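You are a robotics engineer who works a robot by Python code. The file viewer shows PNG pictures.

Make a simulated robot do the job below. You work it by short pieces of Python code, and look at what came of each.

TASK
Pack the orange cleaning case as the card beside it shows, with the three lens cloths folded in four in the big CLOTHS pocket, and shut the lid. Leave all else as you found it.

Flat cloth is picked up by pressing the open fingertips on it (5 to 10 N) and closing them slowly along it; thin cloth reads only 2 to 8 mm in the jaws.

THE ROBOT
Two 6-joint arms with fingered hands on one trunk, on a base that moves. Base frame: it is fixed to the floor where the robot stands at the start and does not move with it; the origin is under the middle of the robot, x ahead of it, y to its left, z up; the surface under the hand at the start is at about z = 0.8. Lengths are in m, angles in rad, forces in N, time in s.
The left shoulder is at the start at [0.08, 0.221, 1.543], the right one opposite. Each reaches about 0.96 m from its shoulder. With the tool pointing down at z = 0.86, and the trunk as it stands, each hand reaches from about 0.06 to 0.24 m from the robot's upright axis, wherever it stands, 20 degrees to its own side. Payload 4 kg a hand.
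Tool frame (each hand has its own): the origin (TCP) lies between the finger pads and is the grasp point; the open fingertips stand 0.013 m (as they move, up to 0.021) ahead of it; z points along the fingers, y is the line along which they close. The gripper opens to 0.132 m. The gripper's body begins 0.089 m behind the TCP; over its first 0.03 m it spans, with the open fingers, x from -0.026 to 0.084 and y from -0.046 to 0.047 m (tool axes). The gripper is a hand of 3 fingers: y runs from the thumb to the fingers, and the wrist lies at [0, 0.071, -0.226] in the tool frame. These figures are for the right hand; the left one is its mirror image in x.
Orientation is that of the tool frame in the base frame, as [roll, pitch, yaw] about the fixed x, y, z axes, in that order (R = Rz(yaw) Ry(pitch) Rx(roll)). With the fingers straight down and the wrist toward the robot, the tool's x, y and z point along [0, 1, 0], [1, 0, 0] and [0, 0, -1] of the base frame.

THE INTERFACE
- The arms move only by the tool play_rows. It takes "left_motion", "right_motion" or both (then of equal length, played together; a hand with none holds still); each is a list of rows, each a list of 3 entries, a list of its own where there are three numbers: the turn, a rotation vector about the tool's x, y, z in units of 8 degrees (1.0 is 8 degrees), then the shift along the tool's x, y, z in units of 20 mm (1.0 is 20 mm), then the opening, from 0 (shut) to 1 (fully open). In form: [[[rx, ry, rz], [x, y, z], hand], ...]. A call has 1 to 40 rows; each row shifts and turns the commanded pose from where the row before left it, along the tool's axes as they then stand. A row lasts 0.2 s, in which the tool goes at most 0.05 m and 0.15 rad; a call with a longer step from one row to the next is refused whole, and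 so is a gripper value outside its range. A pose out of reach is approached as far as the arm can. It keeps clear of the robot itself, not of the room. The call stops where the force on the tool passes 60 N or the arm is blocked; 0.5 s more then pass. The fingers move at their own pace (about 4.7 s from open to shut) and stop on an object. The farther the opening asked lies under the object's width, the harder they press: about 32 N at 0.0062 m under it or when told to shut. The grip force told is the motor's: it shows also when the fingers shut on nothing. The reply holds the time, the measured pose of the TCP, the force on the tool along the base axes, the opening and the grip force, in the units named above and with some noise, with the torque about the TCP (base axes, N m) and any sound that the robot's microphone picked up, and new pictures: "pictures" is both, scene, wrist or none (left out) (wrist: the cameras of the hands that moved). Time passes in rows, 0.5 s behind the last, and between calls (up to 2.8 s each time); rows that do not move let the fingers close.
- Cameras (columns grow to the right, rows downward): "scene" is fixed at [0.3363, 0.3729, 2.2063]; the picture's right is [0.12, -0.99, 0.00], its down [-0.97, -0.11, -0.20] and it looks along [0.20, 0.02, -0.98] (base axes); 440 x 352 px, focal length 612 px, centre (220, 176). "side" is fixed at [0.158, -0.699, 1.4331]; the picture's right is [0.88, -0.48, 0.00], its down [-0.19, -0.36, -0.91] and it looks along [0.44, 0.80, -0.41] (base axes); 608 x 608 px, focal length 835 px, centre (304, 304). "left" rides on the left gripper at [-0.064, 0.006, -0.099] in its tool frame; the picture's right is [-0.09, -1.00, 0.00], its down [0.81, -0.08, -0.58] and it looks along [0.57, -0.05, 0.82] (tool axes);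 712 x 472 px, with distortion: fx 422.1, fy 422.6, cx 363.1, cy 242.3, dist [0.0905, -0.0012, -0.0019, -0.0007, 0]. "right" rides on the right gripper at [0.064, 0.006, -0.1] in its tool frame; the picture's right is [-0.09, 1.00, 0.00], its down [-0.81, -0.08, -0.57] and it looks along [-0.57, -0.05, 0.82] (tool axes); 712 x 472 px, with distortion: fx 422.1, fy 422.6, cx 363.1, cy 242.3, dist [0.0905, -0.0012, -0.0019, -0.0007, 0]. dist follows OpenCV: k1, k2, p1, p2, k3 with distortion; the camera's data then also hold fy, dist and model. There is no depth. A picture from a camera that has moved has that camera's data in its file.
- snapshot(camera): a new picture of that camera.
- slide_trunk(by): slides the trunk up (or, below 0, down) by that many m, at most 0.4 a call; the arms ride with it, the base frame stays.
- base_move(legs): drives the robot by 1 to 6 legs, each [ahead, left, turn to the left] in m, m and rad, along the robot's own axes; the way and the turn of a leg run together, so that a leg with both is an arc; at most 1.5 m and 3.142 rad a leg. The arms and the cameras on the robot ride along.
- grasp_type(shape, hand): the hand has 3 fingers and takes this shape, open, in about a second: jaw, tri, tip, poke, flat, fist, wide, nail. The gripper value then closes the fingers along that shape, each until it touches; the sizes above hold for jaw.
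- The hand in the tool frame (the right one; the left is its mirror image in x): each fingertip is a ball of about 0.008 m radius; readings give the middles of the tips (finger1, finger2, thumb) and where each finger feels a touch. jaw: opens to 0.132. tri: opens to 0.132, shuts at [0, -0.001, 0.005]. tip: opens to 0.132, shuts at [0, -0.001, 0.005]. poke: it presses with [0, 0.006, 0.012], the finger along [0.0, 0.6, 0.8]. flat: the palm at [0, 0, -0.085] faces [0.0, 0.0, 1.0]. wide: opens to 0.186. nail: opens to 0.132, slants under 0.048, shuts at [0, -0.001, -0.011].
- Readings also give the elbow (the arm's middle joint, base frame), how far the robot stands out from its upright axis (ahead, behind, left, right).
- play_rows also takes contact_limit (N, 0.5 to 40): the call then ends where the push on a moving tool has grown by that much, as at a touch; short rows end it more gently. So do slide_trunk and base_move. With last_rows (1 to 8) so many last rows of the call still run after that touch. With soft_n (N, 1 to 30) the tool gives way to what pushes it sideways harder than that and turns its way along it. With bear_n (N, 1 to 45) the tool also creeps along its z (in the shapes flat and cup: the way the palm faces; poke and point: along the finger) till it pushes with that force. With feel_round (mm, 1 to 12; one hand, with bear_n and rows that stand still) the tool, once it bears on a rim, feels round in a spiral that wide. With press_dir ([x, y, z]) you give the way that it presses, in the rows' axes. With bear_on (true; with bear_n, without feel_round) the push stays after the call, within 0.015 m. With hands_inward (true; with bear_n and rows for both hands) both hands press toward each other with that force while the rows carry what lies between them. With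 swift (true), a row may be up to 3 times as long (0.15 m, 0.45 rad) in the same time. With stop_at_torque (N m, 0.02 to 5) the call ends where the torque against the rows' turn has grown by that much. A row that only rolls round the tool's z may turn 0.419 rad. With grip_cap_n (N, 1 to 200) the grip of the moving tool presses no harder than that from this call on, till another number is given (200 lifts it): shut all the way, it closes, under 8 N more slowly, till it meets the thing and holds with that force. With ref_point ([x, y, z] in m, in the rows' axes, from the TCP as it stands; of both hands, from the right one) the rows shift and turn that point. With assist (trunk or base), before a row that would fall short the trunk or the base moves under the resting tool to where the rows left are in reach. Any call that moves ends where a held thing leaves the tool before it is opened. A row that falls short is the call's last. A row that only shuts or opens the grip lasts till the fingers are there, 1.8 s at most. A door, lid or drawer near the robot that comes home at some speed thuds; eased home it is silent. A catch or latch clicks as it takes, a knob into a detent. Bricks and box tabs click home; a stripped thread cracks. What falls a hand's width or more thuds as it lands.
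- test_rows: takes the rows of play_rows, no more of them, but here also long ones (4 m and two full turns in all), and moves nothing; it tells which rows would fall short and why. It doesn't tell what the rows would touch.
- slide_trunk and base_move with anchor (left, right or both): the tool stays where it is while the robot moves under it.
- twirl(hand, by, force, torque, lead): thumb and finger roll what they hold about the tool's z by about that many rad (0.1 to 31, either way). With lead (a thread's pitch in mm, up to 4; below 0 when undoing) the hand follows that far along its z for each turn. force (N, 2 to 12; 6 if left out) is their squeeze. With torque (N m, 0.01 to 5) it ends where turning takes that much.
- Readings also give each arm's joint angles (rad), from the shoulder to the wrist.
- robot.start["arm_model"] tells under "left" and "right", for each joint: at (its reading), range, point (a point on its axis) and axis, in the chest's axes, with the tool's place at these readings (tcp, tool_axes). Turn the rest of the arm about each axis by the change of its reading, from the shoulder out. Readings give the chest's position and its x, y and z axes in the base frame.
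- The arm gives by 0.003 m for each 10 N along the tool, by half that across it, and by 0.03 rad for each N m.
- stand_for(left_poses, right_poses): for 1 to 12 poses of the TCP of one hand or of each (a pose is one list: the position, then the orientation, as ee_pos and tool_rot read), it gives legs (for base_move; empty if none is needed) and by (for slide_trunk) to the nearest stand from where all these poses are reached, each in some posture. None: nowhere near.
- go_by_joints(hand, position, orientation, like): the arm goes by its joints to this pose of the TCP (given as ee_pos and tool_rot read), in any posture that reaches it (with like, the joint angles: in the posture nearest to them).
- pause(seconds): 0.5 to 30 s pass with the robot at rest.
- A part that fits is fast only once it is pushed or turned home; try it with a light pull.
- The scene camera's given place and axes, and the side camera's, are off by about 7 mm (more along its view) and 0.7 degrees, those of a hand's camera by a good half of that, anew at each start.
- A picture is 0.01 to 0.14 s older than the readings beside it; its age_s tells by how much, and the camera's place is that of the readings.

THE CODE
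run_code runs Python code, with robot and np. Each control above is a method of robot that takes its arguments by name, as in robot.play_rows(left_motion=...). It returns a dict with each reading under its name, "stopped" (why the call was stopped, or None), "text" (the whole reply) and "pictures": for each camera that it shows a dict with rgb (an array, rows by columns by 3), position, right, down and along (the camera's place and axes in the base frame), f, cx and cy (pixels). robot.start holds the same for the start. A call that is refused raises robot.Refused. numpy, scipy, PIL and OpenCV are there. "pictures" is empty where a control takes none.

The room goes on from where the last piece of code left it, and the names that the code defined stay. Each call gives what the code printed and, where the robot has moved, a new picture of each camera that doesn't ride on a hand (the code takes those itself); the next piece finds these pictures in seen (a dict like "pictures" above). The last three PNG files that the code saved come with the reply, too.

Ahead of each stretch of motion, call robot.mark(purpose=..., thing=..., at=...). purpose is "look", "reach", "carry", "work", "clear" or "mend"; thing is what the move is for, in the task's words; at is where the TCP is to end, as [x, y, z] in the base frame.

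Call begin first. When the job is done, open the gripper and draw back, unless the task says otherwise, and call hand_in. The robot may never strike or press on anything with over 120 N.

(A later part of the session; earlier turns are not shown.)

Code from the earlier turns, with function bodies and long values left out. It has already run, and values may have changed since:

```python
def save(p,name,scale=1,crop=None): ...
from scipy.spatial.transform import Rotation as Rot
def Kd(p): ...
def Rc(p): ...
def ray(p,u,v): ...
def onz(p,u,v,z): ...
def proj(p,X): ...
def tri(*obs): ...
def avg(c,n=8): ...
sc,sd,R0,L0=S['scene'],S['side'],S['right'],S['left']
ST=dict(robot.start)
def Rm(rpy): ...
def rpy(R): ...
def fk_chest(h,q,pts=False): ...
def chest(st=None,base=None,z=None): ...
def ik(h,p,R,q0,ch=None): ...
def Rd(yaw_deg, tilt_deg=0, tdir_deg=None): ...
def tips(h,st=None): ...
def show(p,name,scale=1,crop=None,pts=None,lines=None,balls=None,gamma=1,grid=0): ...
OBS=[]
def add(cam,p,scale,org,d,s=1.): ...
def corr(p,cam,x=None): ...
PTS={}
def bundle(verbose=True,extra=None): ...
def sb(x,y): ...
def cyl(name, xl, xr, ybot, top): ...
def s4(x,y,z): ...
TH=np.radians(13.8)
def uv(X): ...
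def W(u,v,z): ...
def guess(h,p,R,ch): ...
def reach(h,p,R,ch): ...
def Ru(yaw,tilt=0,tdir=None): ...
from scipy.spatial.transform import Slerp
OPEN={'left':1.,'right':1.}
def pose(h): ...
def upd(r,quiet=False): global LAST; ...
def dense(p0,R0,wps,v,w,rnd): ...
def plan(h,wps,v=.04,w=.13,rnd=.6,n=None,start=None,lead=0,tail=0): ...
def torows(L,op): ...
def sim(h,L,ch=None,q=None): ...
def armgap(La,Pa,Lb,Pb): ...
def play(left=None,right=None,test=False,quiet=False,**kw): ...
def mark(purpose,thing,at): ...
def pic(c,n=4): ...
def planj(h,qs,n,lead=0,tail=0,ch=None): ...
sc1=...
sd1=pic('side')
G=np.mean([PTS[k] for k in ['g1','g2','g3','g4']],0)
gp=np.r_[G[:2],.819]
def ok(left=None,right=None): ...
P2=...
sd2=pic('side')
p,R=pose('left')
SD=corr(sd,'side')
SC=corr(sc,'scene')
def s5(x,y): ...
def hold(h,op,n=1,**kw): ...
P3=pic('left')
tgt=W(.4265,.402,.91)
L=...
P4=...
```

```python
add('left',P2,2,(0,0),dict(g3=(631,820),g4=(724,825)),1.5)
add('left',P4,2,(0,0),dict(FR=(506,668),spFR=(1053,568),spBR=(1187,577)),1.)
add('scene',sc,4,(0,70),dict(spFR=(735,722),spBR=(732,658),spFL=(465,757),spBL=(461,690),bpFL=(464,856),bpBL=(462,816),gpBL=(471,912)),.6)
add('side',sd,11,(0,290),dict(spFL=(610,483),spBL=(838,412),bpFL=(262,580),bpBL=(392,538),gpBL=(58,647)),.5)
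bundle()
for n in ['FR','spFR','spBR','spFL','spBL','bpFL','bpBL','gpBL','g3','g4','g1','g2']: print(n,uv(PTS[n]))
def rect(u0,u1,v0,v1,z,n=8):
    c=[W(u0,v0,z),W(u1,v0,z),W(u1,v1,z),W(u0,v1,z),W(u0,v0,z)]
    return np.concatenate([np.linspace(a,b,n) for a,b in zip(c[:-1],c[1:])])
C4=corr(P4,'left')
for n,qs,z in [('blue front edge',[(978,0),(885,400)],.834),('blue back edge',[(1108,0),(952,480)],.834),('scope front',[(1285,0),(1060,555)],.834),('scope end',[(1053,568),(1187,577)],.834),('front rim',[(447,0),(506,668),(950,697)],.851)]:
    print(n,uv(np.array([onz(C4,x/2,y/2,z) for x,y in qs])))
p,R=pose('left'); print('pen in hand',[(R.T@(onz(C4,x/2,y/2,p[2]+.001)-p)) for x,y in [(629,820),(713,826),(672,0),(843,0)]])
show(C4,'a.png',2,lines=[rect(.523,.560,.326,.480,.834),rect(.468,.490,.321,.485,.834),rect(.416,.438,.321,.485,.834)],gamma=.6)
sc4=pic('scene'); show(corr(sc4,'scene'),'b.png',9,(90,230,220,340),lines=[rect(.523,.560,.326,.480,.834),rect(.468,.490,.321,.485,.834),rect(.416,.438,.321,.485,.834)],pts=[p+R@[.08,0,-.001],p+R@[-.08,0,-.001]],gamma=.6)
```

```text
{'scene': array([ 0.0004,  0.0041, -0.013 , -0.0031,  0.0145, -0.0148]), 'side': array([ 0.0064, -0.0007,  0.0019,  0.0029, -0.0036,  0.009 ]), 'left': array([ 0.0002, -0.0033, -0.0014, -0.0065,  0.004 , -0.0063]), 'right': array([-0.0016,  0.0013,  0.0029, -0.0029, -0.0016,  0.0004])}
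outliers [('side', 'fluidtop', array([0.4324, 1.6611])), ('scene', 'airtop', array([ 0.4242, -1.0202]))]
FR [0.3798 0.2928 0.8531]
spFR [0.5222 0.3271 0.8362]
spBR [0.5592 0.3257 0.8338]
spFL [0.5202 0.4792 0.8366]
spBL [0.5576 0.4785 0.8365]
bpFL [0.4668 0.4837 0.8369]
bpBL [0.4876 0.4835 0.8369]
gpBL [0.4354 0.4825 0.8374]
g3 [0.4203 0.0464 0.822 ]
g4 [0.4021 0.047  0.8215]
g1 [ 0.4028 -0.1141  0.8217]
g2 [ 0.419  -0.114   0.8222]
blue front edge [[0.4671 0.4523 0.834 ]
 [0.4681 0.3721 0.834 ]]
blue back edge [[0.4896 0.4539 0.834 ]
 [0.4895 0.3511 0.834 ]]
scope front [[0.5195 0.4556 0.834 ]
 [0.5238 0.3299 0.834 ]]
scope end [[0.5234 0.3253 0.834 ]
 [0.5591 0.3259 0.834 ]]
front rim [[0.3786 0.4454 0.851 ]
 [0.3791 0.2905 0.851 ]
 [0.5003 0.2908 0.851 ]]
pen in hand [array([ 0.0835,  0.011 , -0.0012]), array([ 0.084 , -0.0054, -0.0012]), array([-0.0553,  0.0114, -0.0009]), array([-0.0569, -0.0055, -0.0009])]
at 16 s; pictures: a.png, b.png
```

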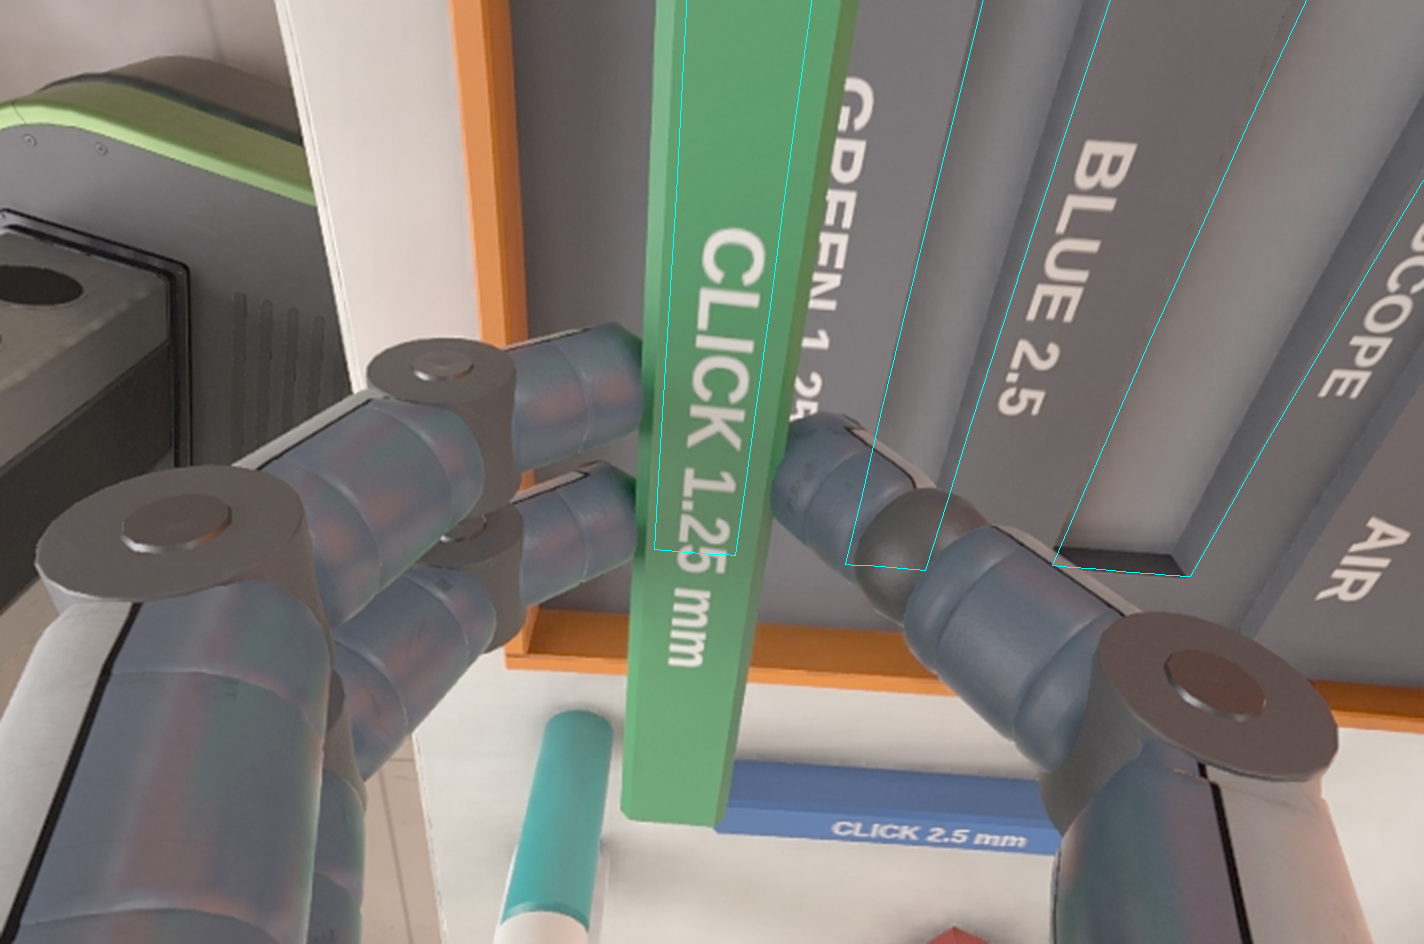

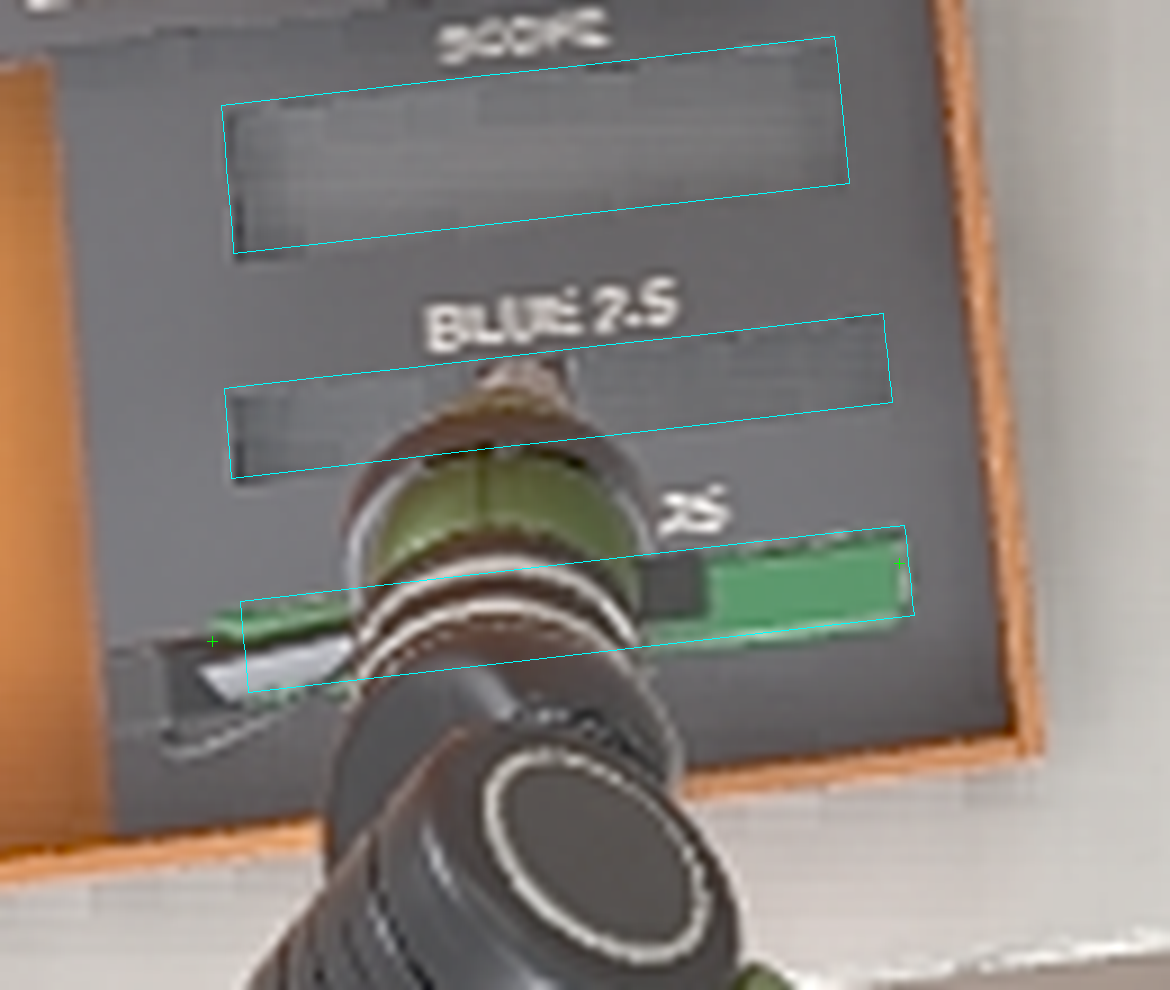

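```python
def line(h,p1,R1=None,step=.005):
    p,R=pose(h); R1=R if R1 is None else R1; n=max(1,int(np.ceil(np.linalg.norm(np.array(p1)-p)/step)))
    sl=Slerp([0,1],Rot.from_matrix([R,R1])); return [(p+(p1-p)*s,sl(s).as_matrix()) for s in np.linspace(0,1,n+1)]
play(plan('left',[(W(.4292,.403,.862),Ru(180))],v=.02),quiet=True)
play(line('left',W(.4292,.403,.845),Ru(180),.003),contact_limit=4)
P5=pic('left'); show(corr(P5,'left'),'a.png',2,gamma=.6)
```

```text
t 19.4 stopped: None
  left xyz [0.3204 0.4935 0.8461] uv [0.4289 0.4028 0.8461] yaw -180.1 z [ 0.003 -0.006 -1.   ] F [-0.3, 0.1, 2.3] w 0.0183 g 14.1
  right xyz [ 0.3024 -0.2594  0.9517] uv [ 0.2318 -0.324   0.9517] yaw -23.6 z [ 0.633 -0.106 -0.767] F [-0.5, 0.1, -1.2] w 0.1319 g 0.1
  | left_touch: [[-0.0108, 0.0108, 0.0043], [0.0115, 0.0101, 0.0038], [-0.0006, -0.0106, 0.0052]]
  | left joints allow a turn about the tool's z of: [2.094, -0.524]
at 19 s; pictures: scene, side, a.png
```

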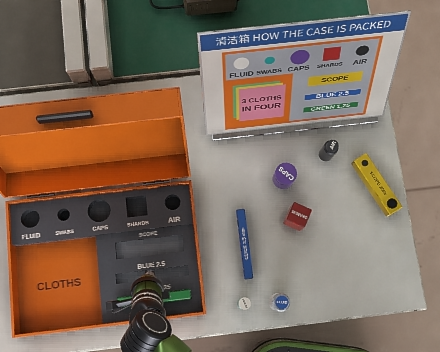

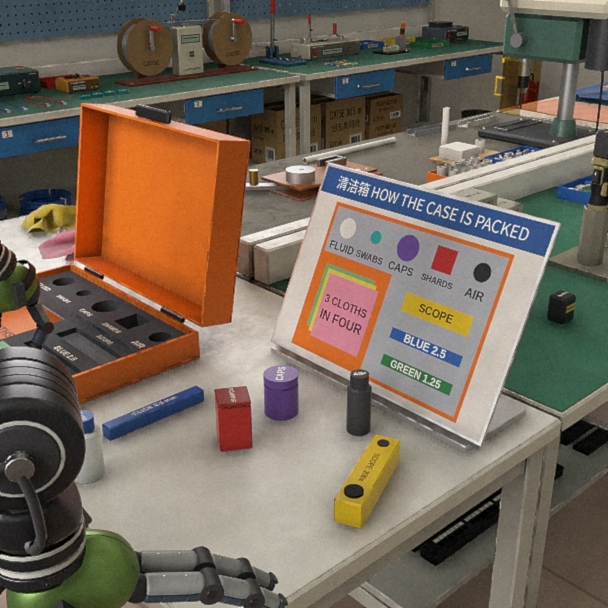

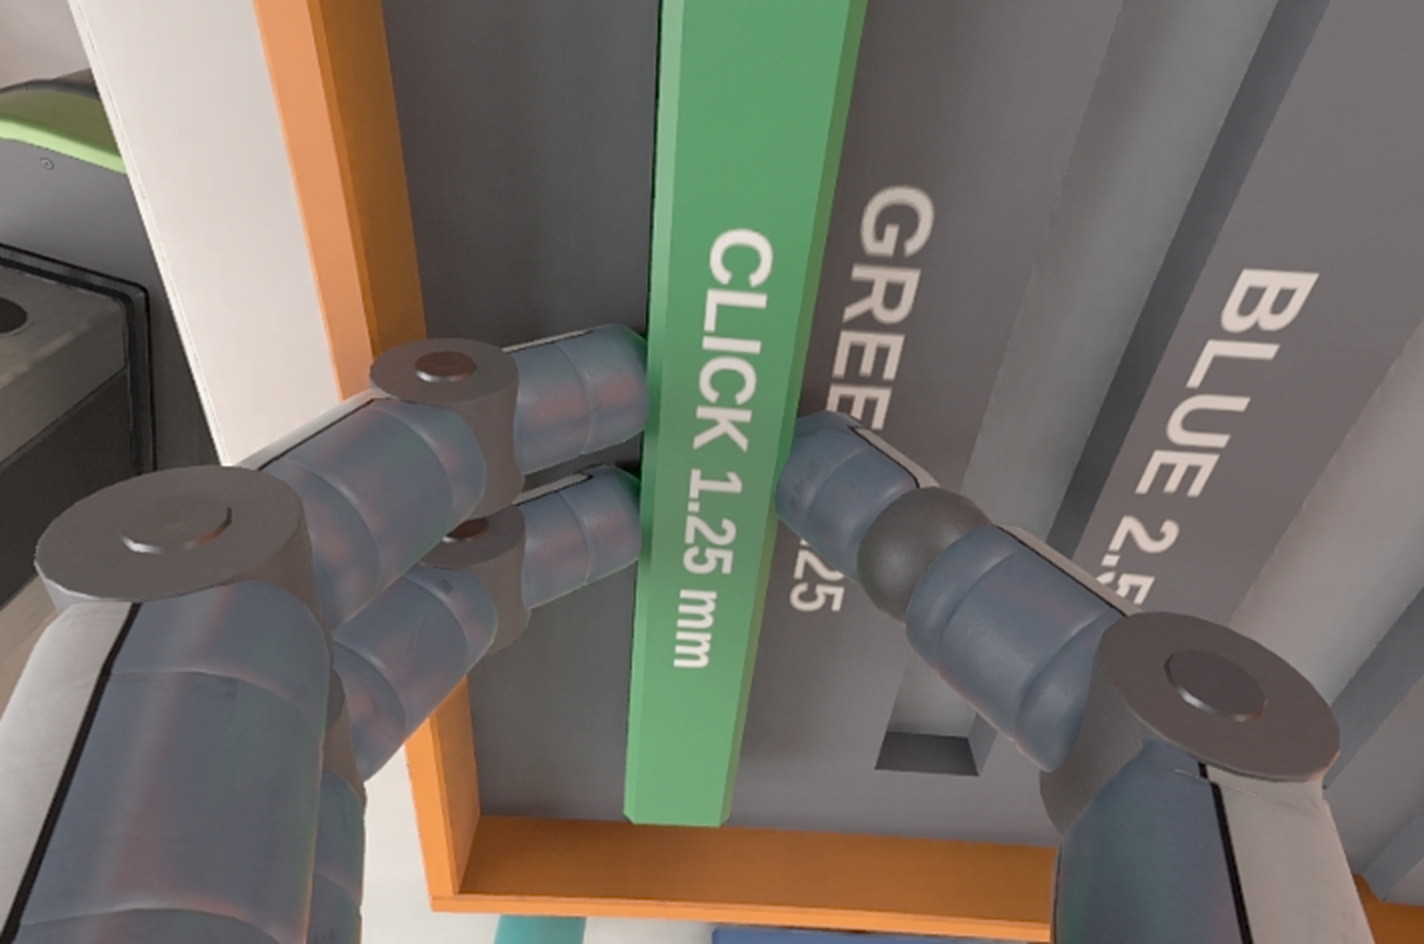

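```python
add('left',P5,2,(0,0),dict(FR=(433,910),bpFR=(874,769),bpBR=(979,776)),1.)
add('scene',sc,4,(0,70),dict(bpFR=(756,820),bpBR=(753,781)),.8)
bundle()
B=np.mean([PTS[k] for k in ['b1','b2','b3','b4']],0); print(uv(B),uv(np.array([PTS[k] for k in ['b1','b2','b3','b4','bpFR','bpBR','bpFL','bpBL']])))
bp=np.r_[B[:2],.819]
mark('clear','green 1.25 click cleaner',W(.429,.403,.89))
hold('left',.2,1,quiet=True)
L=plan('left',[(W(.432,.403,.895),Ru(180),.02),(W(.48,.30,.905),Ru(135)),(bp+[0,0,.05],Ru(90)),(bp,Ru(89.8),.015)],tail=1)
sim('left',L); n=len(L)-1
op=np.r_[[.2]*4,[.3]*(n-4)]
if ok((L,op)):
    mark('reach','blue 2.5 click cleaner',bp)
    play((L,op))
    P6=pic('left'); show(corr(P6,'left'),'a.png',2,balls=tips('left'),pts=[PTS['b1'],PTS['b2']],gamma=.8)
    show(pic('scene'),'b.png',9,(90,230,220,340),gamma=.6)
```

```text
{'scene': array([-0.0002,  0.0048, -0.0127, -0.0025,  0.015 , -0.0145]), 'side': array([ 0.0055, -0.0012,  0.002 ,  0.0023, -0.0028,  0.0081]), 'left': array([ 0.0001, -0.0032, -0.0016, -0.0051,  0.0043, -0.006 ]), 'right': array([-0.0016,  0.0012,  0.0029, -0.0032, -0.0014,  0.0008])}
outliers [('side', 'fluidtop', array([0.4328, 1.568 ])), ('scene', 'airtop', array([ 0.4247, -1.0219]))]
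[0.5242 0.1887 0.8224] [[0.4448 0.1982 0.8234]
 [0.4449 0.1795 0.8225]
 [0.6032 0.1792 0.8219]
 [0.6037 0.1979 0.8218]
 [0.4678 0.3213 0.8342]
 [0.4901 0.3211 0.8338]
 [0.4671 0.4836 0.8362]
 [0.4879 0.4834 0.8362]]
left rows 22 maxerr 0.0000 minmargin 0.44 at 16 min elbow 1.16 q [ 0.4   0.13  0.    1.16  0.69 -1.46  1.27]
t 25.0 stopped: None
  left xyz [0.465  0.3088 0.8169] uv [0.5252 0.189  0.8169] yaw 90.0 z [-0.003  0.003 -1.   ] F [-0.4, -0.5, 0.5] w 0.0395 g 0.0
  right xyz [ 0.303  -0.2593  0.9516] uv [ 0.2324 -0.3241  0.9516] yaw -23.5 z [ 0.633 -0.106 -0.767] F [-0.5, -0.4, -0.9] w 0.1319 g 0.0
  | left joints allow a turn about the tool's z of: [4.538, -1.396]
at 25 s; pictures: scene, side, a.png, b.png
```

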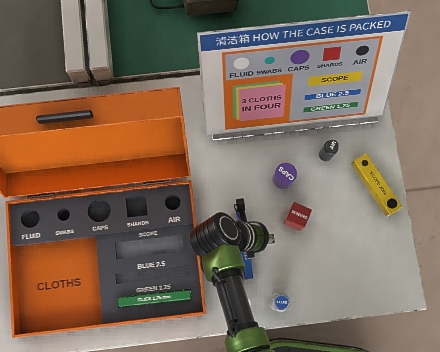

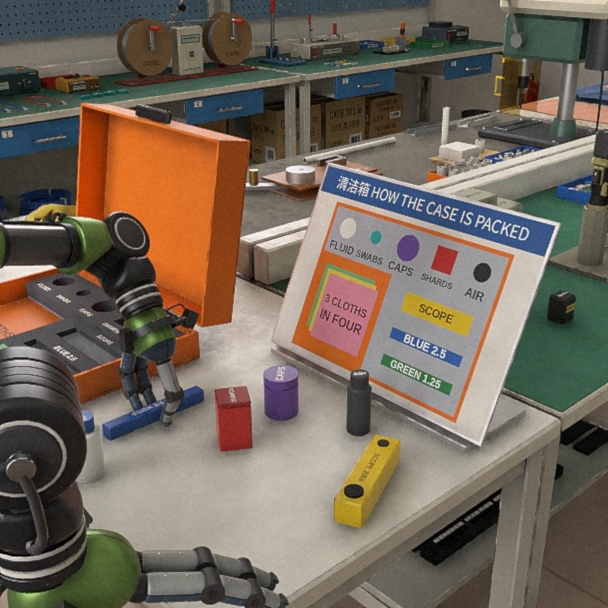

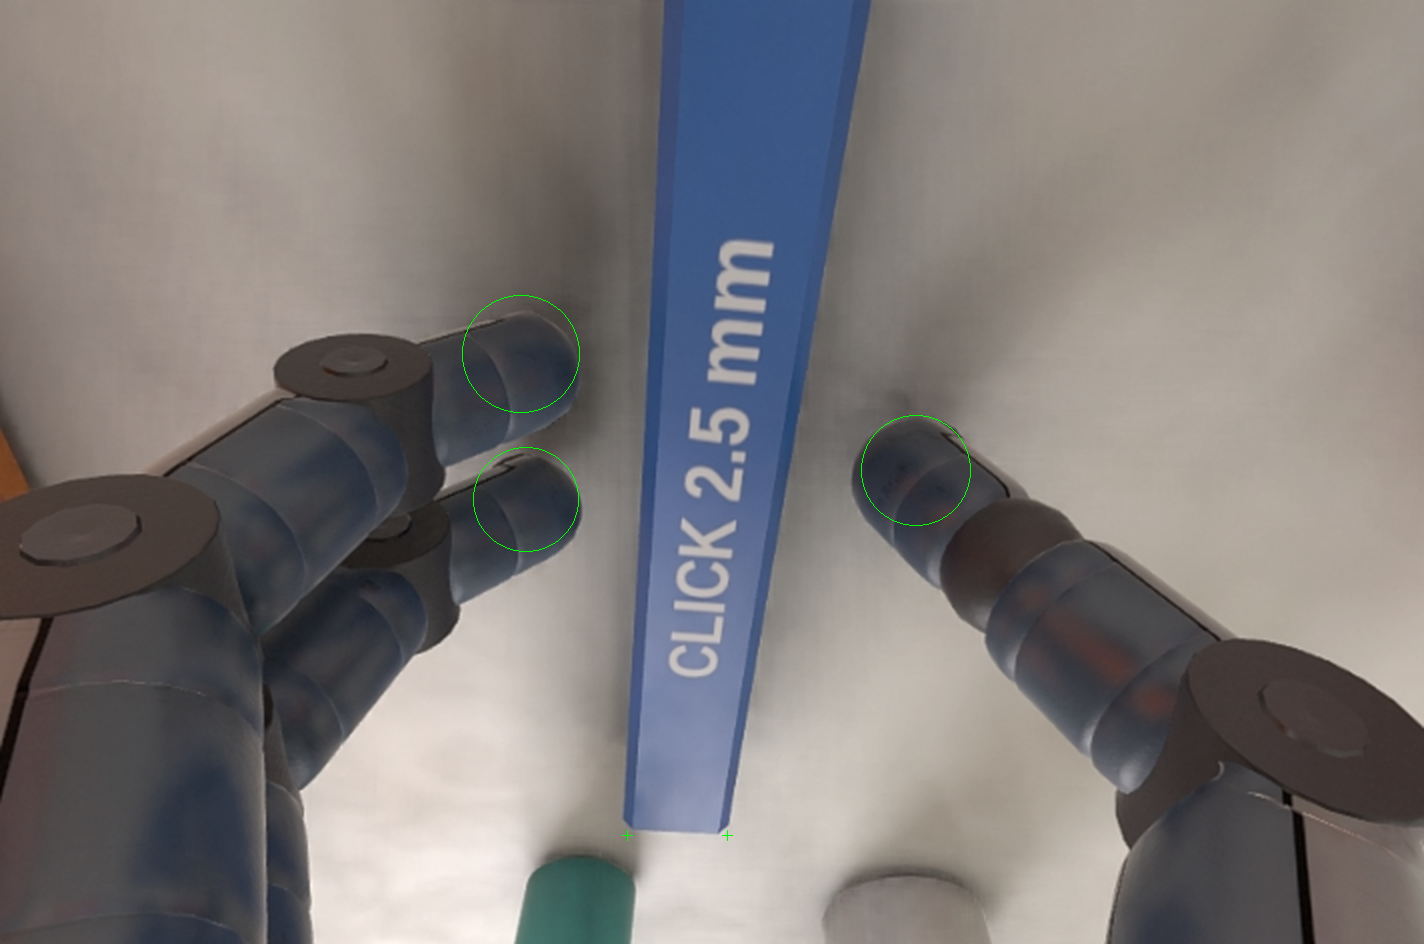

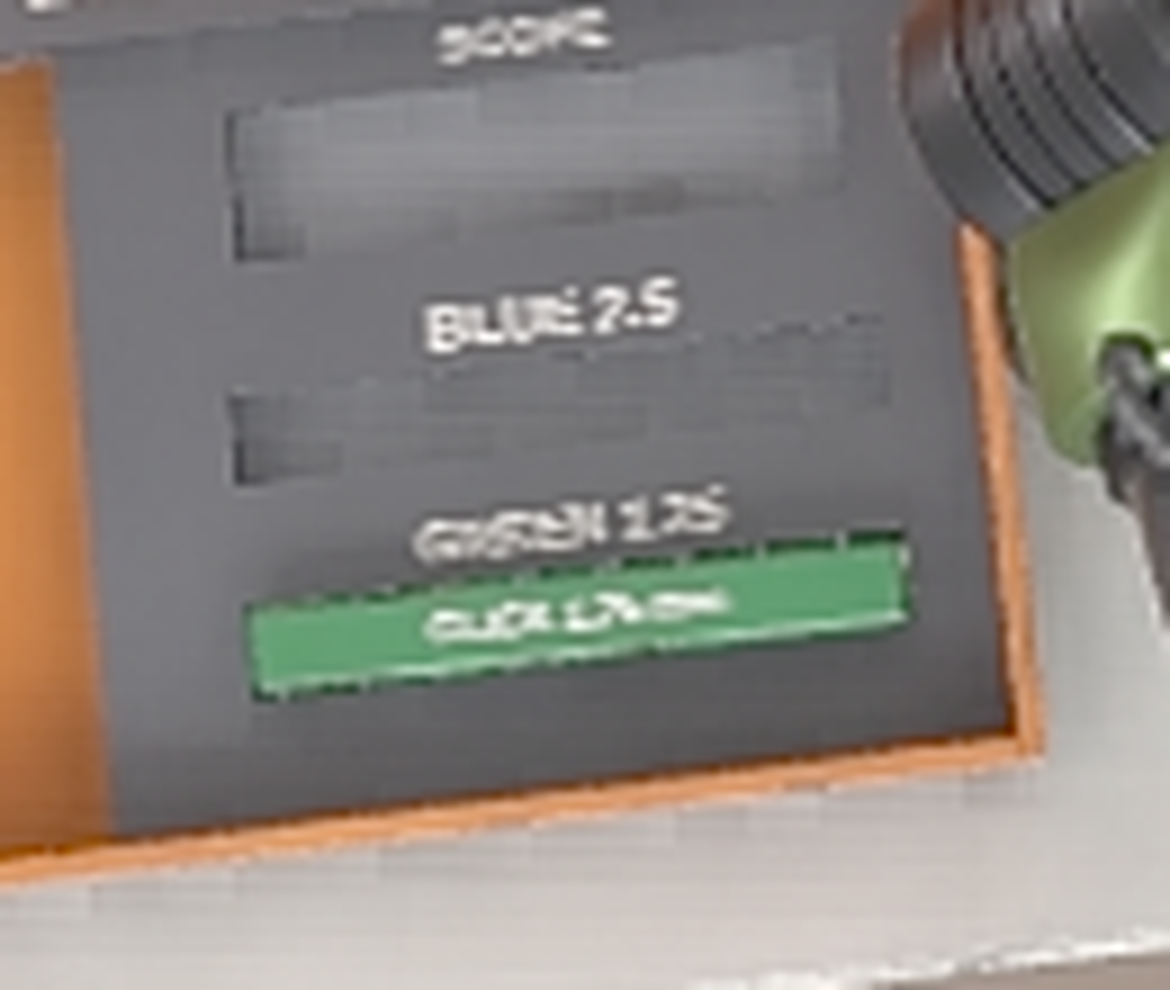

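```python
p,R=pose('left')
play(([(p,R),(p+[0,0,.002],R),(p+[0,0,.002],R),(p+[0,0,.002],R)],[.25,0,0]),grip_cap_n=14)
p,R=pose('left')
L=plan('left',[(p+[0,0,.05],Ru(90),.025),(W(.515,.24,.895),Ru(120)),(W(.485,.385,.895),Ru(180)),(W(.4809,.4028,.864),Ru(180),.02)],tail=1)
sim('left',L)
if .012<ST['left_gripper_width']<.024 and ok(L):
    mark('carry','blue 2.5 click cleaner',W(.4809,.4028,.846))
    play(L)
    P7=pic('left'); C=corr(P7,'left'); show(C,'a.png',2,lines=[rect(.468,.490,.321,.485,.834),rect(.523,.560,.326,.480,.834)],gamma=.6)
```

```text
t 26.9 stopped: None
  left xyz [0.4649 0.3089 0.8191] uv [0.5252 0.1891 0.8191] yaw 89.9 z [-0.003  0.003 -1.   ] F [-0.4, -0.2, -0.4] w 0.0177 g 13.9
  right xyz [ 0.303  -0.2593  0.9516] uv [ 0.2324 -0.3241  0.9516] yaw -23.5 z [ 0.633 -0.106 -0.767] F [-0.7, 0.0, -1.1] w 0.1319 g 0.0
  | left_mean force: [-0.46, -0.17, -0.31]
  | left_touch: [[-0.0117, 0.0089, 0.0047], [0.0118, 0.0087, 0.0048], [0.0, -0.0113, 0.0026]]
  | right_mean force: [-0.64, -0.21, -1.21]
  | left joints allow a turn about the tool's z of: [4.538, -1.396]
left rows 20 maxerr 0.0000 minmargin 0.45 at 3 min elbow 1.16 q [ 0.87 -0.06  0.    1.51  0.49 -0.92  2.31]
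t 31.2 stopped: None
  left xyz [0.3701 0.5059 0.8637] uv [0.4801 0.403  0.8637] yaw -180.1 z [ 0.004 -0.001 -1.   ] F [-0.3, -0.2, 0.9] w 0.0176 g 14.1
  right xyz [ 0.3026 -0.2592  0.9517] uv [ 0.232  -0.3239  0.9517] yaw -23.5 z [ 0.633 -0.106 -0.767] F [-0.4, -0.1, -1.2] w 0.1319 g 0.1
  | left_touch: [[-0.0109, 0.009, 0.0046], [0.0118, 0.009, 0.0046], [0.0001, -0.0109, 0.0036]]
  | left joints allow a turn about the tool's z of: [2.094, -0.349]
at 31 s; pictures: scene, side, a.png
```

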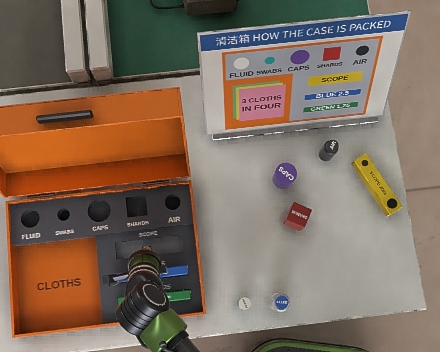

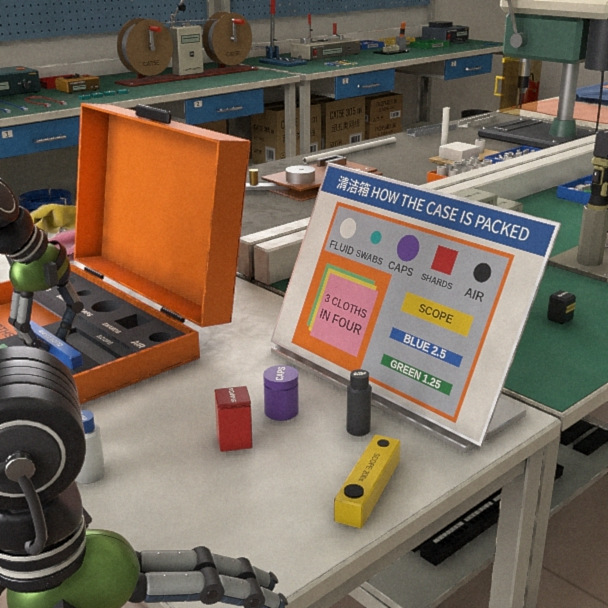

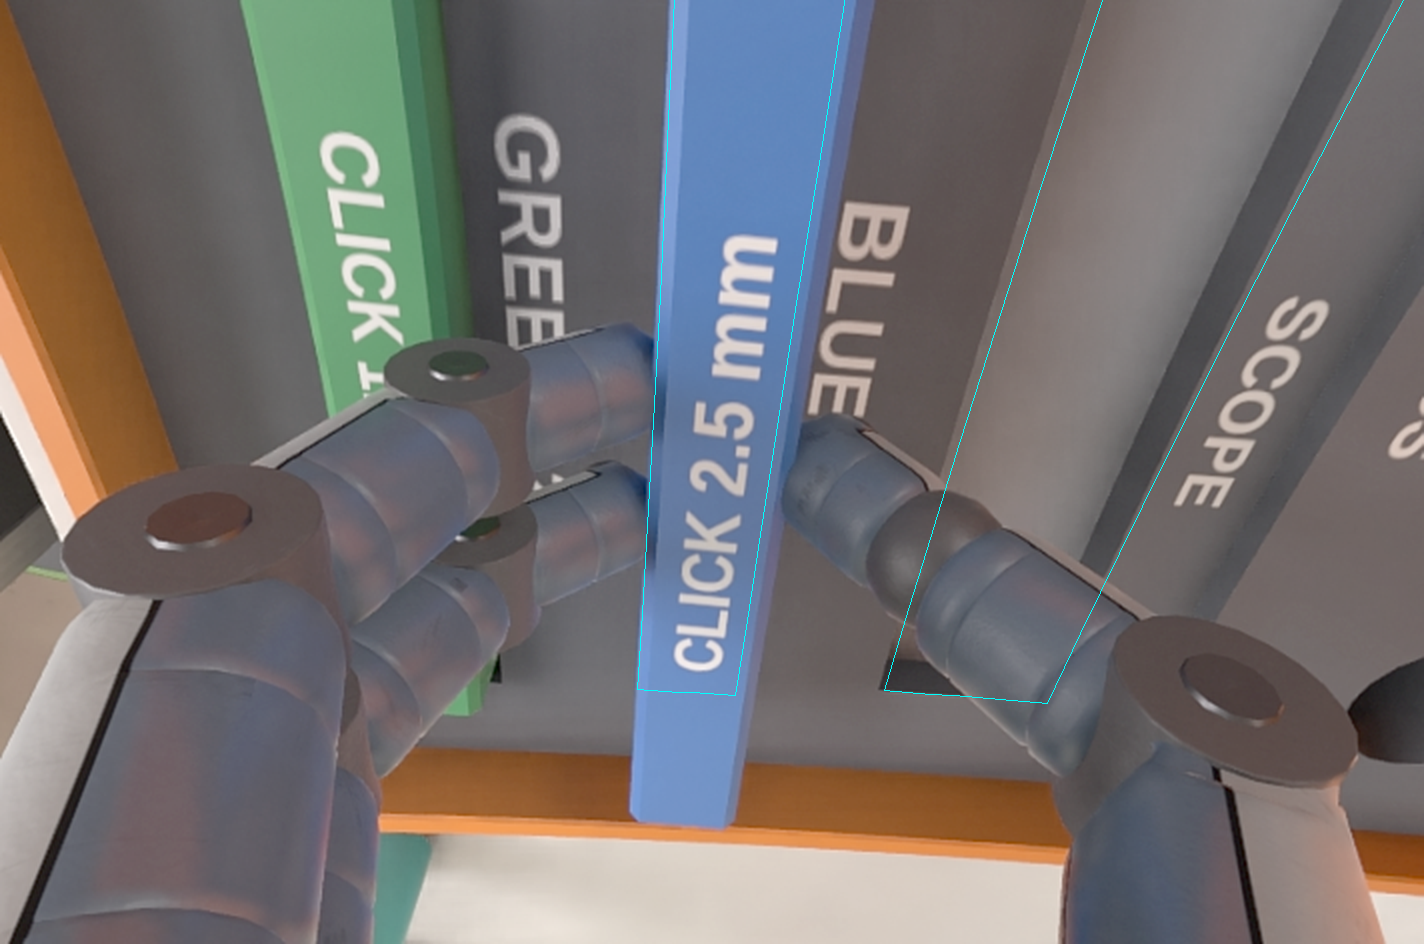

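```python
play(line('left',W(.4793,.4028,.8455),Ru(180),.003),contact_limit=4)
P8=pic('left'); show(corr(P8,'left'),'a.png',1.5,gamma=.6)
```

```text
t 33.0 stopped: None
  left xyz [0.3701 0.5059 0.8459] uv [0.4801 0.403  0.8459] yaw -180.1 z [-0.006 -0.004 -1.   ] F [-0.8, -0.2, 2.0] w 0.0177 g 13.9
  right xyz [ 0.3027 -0.2591  0.9518] uv [ 0.2322 -0.3238  0.9518] yaw -23.5 z [ 0.633 -0.106 -0.767] F [-0.6, 0.0, -1.1] w 0.1319 g 0.1
  | left_touch: [[-0.0127, 0.0088, 0.0051], [0.0124, 0.0086, 0.0054], [0.0005, -0.0122, 0.0055]]
  | left joints allow a turn about the tool's z of: [5.585, -0.349]
at 33 s; pictures: scene, side, a.png
```

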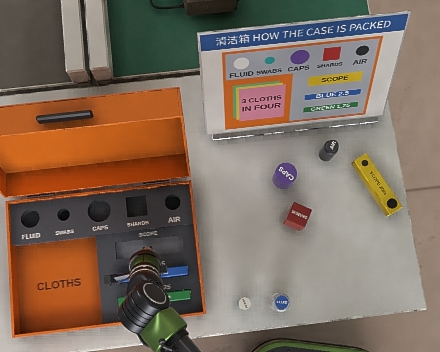

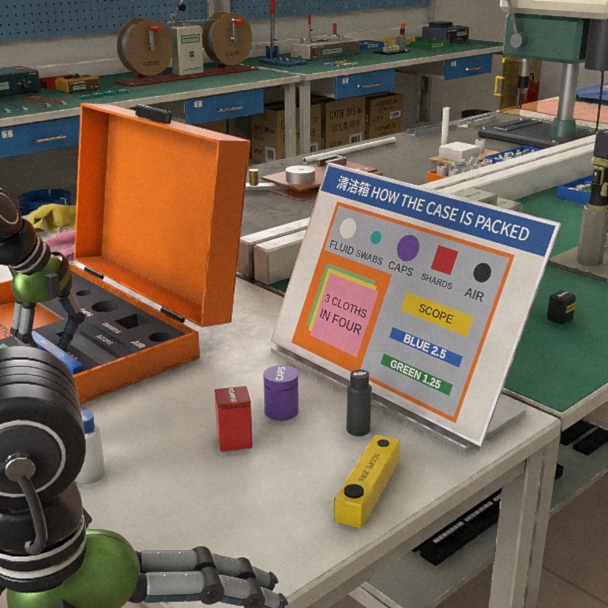

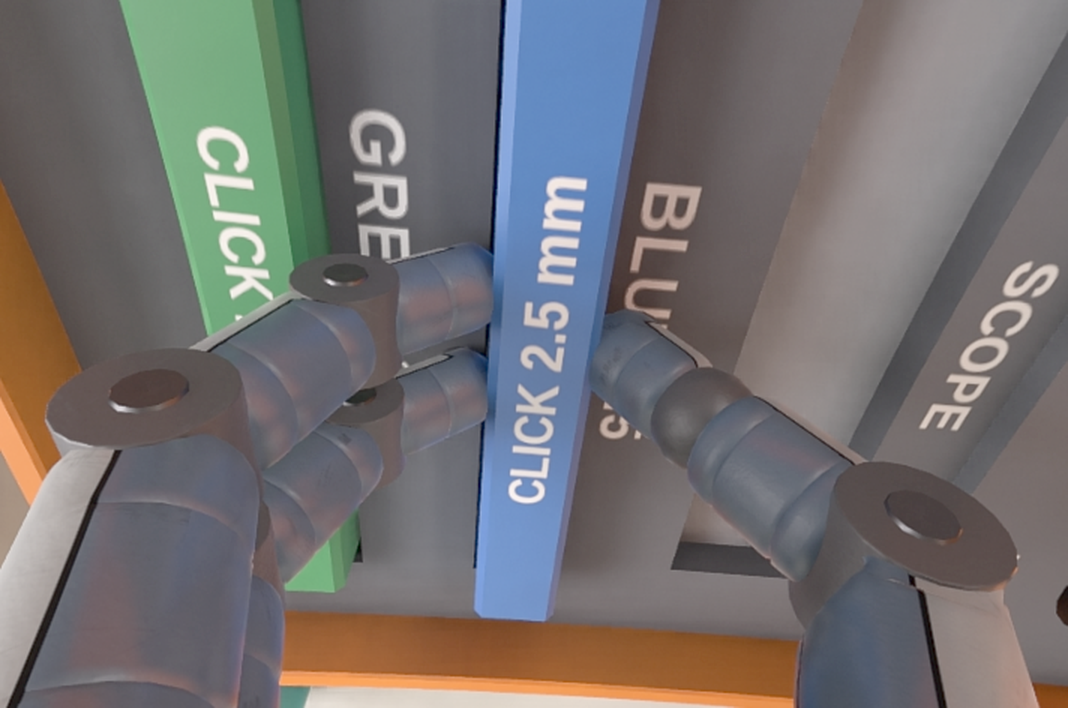

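```python
Sx=np.array([PTS[k] for k in ['s1','s2','s4','s3']]); Sc=Sx.mean(0); d=uv((Sx[2]+Sx[3]-Sx[0]-Sx[1])/2); ys=np.degrees(np.arctan2(d[1],d[0]))+90; print(uv(Sc),ys,np.linalg.norm(d))
mark('clear','blue 2.5 click cleaner',W(.48,.403,.89))
hold('left',.2,1,quiet=True)
hv=np.r_[Sc[:2],.965]
L=plan('left',[(W(.482,.40,.90),Ru(180),.02),(W(.53,.22,.955),Ru(155)),(hv,Ru(ys))],tail=0)
sim('left',L); n=len(L)-1
op=np.r_[[.2]*4,[.45]*(n-4)]
if ok((L,op)):
    mark('reach','scope',np.r_[Sc[:2],.826])
    play((L,op),quiet=True)
    P9=pic('left')
    upd(robot.slide_trunk(by=-.09)); print(ST['chest position'])
    P10=pic('left')
    show(corr(P9,'left'),'a.png',2,pts=list(Sx)+[PTS['d1'],PTS['d2']],gamma=.8)
    show(corr(P10,'left'),'b.png',2,pts=list(Sx)+[PTS['d1'],PTS['d2']],gamma=.8)
```

```text
[ 0.6263 -0.1332  0.834 ] 114.80311943661236 0.14926768036225047
left rows 20 maxerr 0.0000 minmargin 0.45 at 13 min elbow 1.14 q [-0.27  0.45  0.    1.14  0.45 -1.04  2.4 ]
t 40.9 stopped: None
  left xyz [0.6413 0.0204 0.8737] uv [ 0.6277 -0.1332  0.8737] yaw 115.1 z [-0.001  0.004 -1.   ] F [-1.1, -0.4, 0.3] w 0.059 g 0.1
  right xyz [ 0.3034 -0.2603  0.862 ] uv [ 0.2326 -0.3252  0.862 ] yaw -23.6 z [ 0.633 -0.106 -0.767] F [-0.1, -0.3, 0.0] w 0.1319 g 0.1
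[0.0025, -0.0005, 1.4534]
at 41 s; pictures: scene, side, a.png, b.png
```

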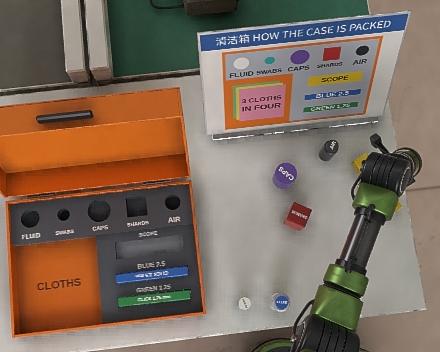

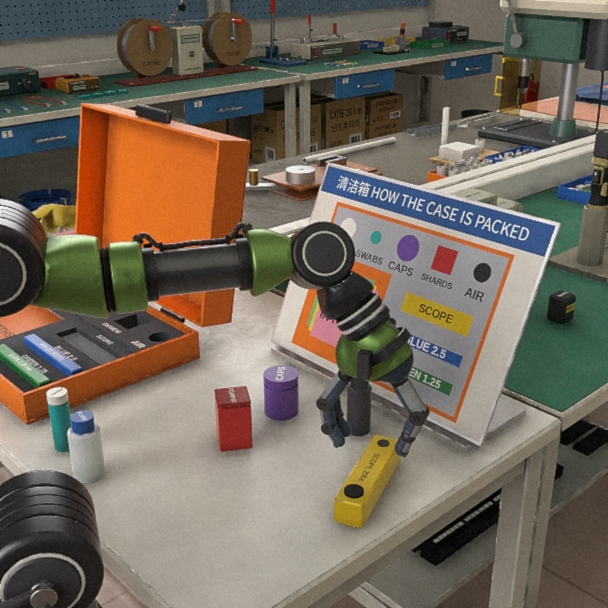

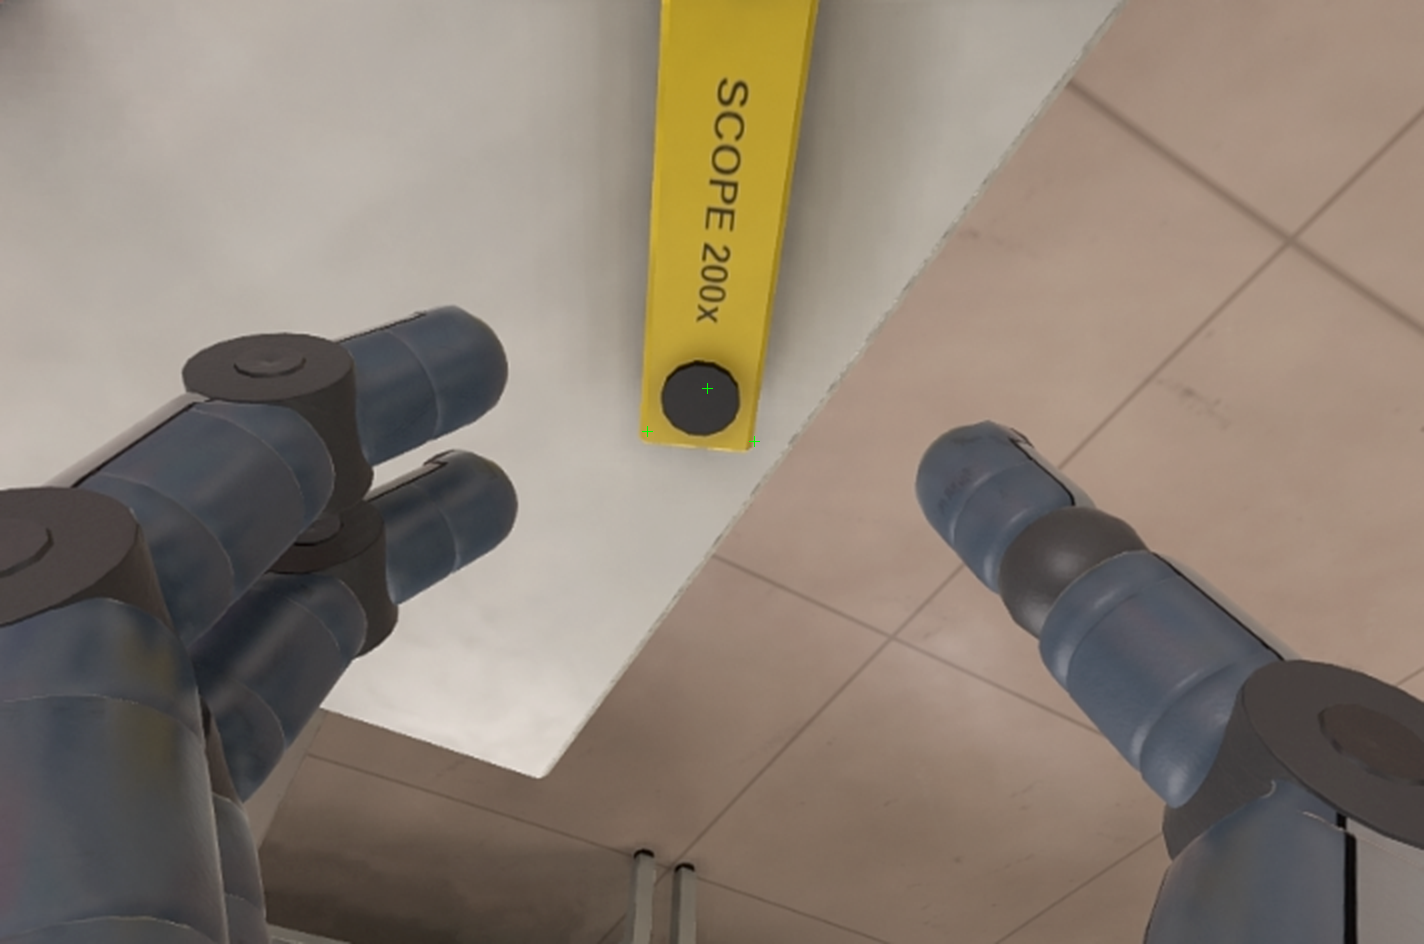

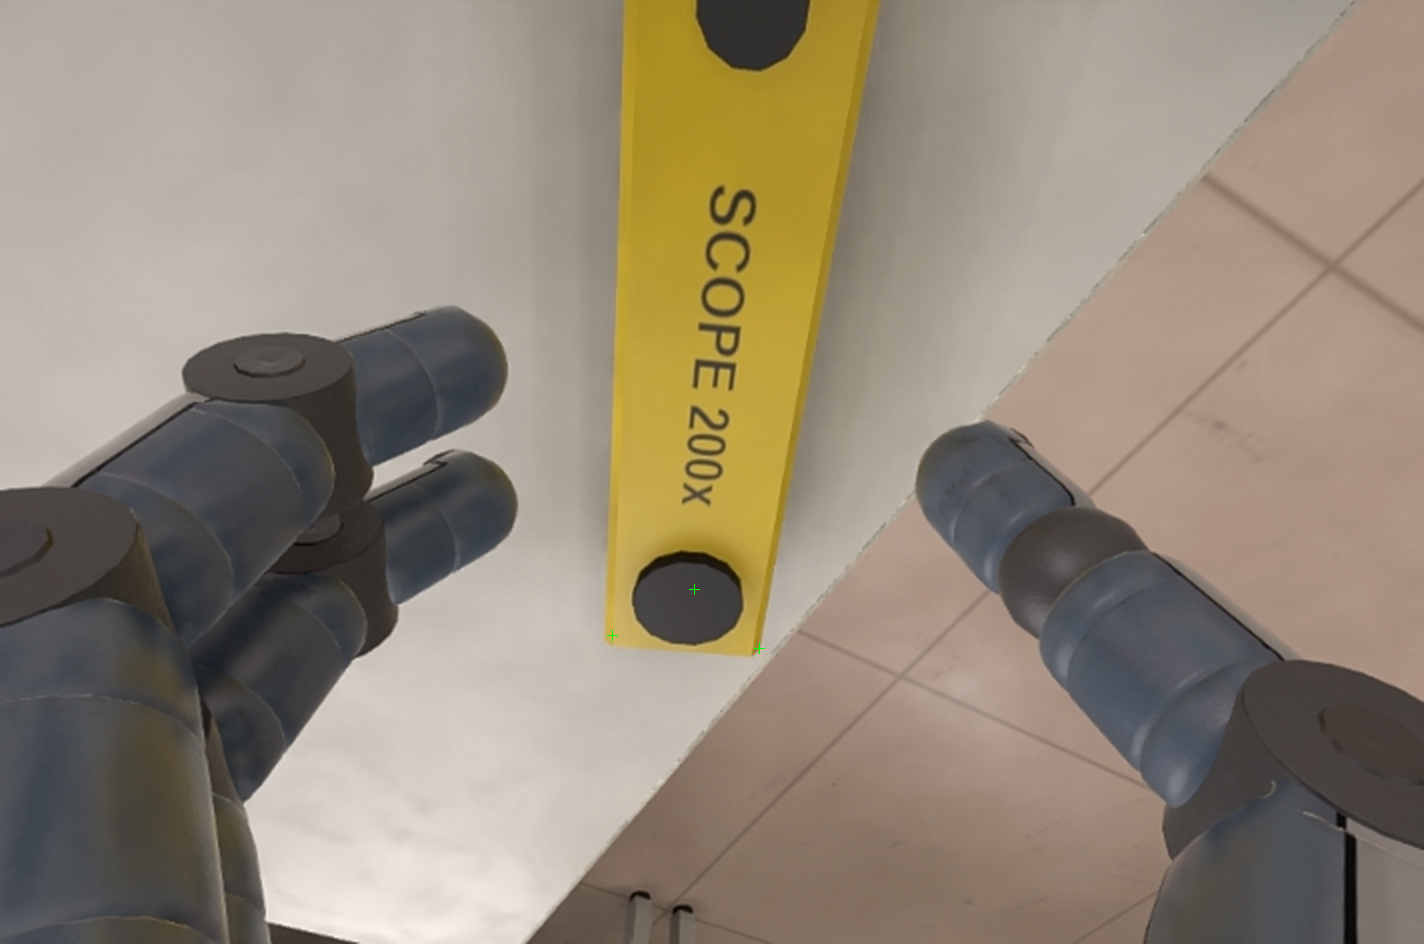

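```python
add('left',P9,2,(0,0),dict(d1=(700,399),s1=(641,441),s2=(751,451),tc=(542,777)),1.)
add('left',P10,2,(0,0),dict(d1=(687,603),s1=(606,646),s2=(758,657)),1.)
add('left',P6,2,(0,0),dict(b1=(628,830),b2=(724,833)),1.5)
bundle()
Sx=np.array([PTS[k] for k in ['s1','s2','s4','s3']]); print(uv(Sx))
C=corr(P10,'left'); e=[onz(C,x/2,y/2,.8335) for x,y in [(606,646),(758,657),(624,0),(880,0)]]; print(uv(np.array(e)))
a=(e[0]+e[1])/2; b=(e[2]+e[3])/2; d=(b-a)/np.linalg.norm(b-a); Sc=a+d*.075; ys=np.degrees(np.arctan2(d[1],d[0])-TH)+90; print(uv(Sc),ys,uv(Sx.mean(0)))
sp=np.r_[Sc[:2],.826]
L=plan('left',[(sp,Ru(ys))],v=.015,tail=1)
play((L,.37),quiet=True)
hold('left',0.,2,grip_cap_n=18)
P11=pic('left'); p,R=pose('left'); C=corr(P11,'left')
show(C,'a.png',2,pts=list(Sx),gamma=.8)
```

```text
{'scene': array([-0.0036,  0.0055, -0.0111, -0.0021,  0.0181, -0.012 ]), 'side': array([ 0.0014, -0.0028,  0.0028,  0.0006,  0.0005,  0.0072]), 'left': array([ 0.0002, -0.0031, -0.0018, -0.0025,  0.0063, -0.0047]), 'right': array([-0.0016,  0.0009,  0.0026, -0.0073, -0.0055,  0.0033])}
outliers [('side', 'fluidtop', array([0.4415, 1.8935])), ('right', 'rt0_0', array([ 8.6541, -2.6357])), ('scene', 'airtop', array([ 0.4211, -1.008 ]))]
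[[ 0.5495 -0.1492  0.8353]
 [ 0.5646 -0.1803  0.8362]
 [ 0.6998 -0.1178  0.8339]
 [ 0.6856 -0.0873  0.8341]]
[[ 0.5476 -0.1498  0.8335]
 [ 0.5625 -0.182   0.8335]
 [ 0.6655 -0.0954  0.8335]
 [ 0.6839 -0.1264  0.8335]]
[ 0.6232 -0.1346  0.8335] 114.70849403803726 [ 0.6249 -0.1337  0.8349]
t 43.8 stopped: None
  left xyz [0.6371 0.0181 0.8247] uv [ 0.623  -0.1344  0.8247] yaw 114.6 z [-0.003  0.004 -1.   ] F [-0.4, 0.6, 0.5] w 0.0339 g 17.9
  right xyz [ 0.3034 -0.2603  0.8609] uv [ 0.2326 -0.3252  0.8609] yaw -23.6 z [ 0.633 -0.106 -0.767] F [-0.2, 0.1, -0.5] w 0.1319 g 0.1
  | left_mean force: [-0.6, 0.61, 0.48]
  | left_touch: [[-0.0127, 0.0181, 0.0049], [0.012, 0.0175, 0.0049], [-0.0003, -0.0185, 0.0031]]
  | right_mean force: [-0.33, -0.02, -0.53]
  | left joints allow a turn about the tool's z of: [1.047, -0.349]
at 44 s; pictures: scene, side, a.png
```

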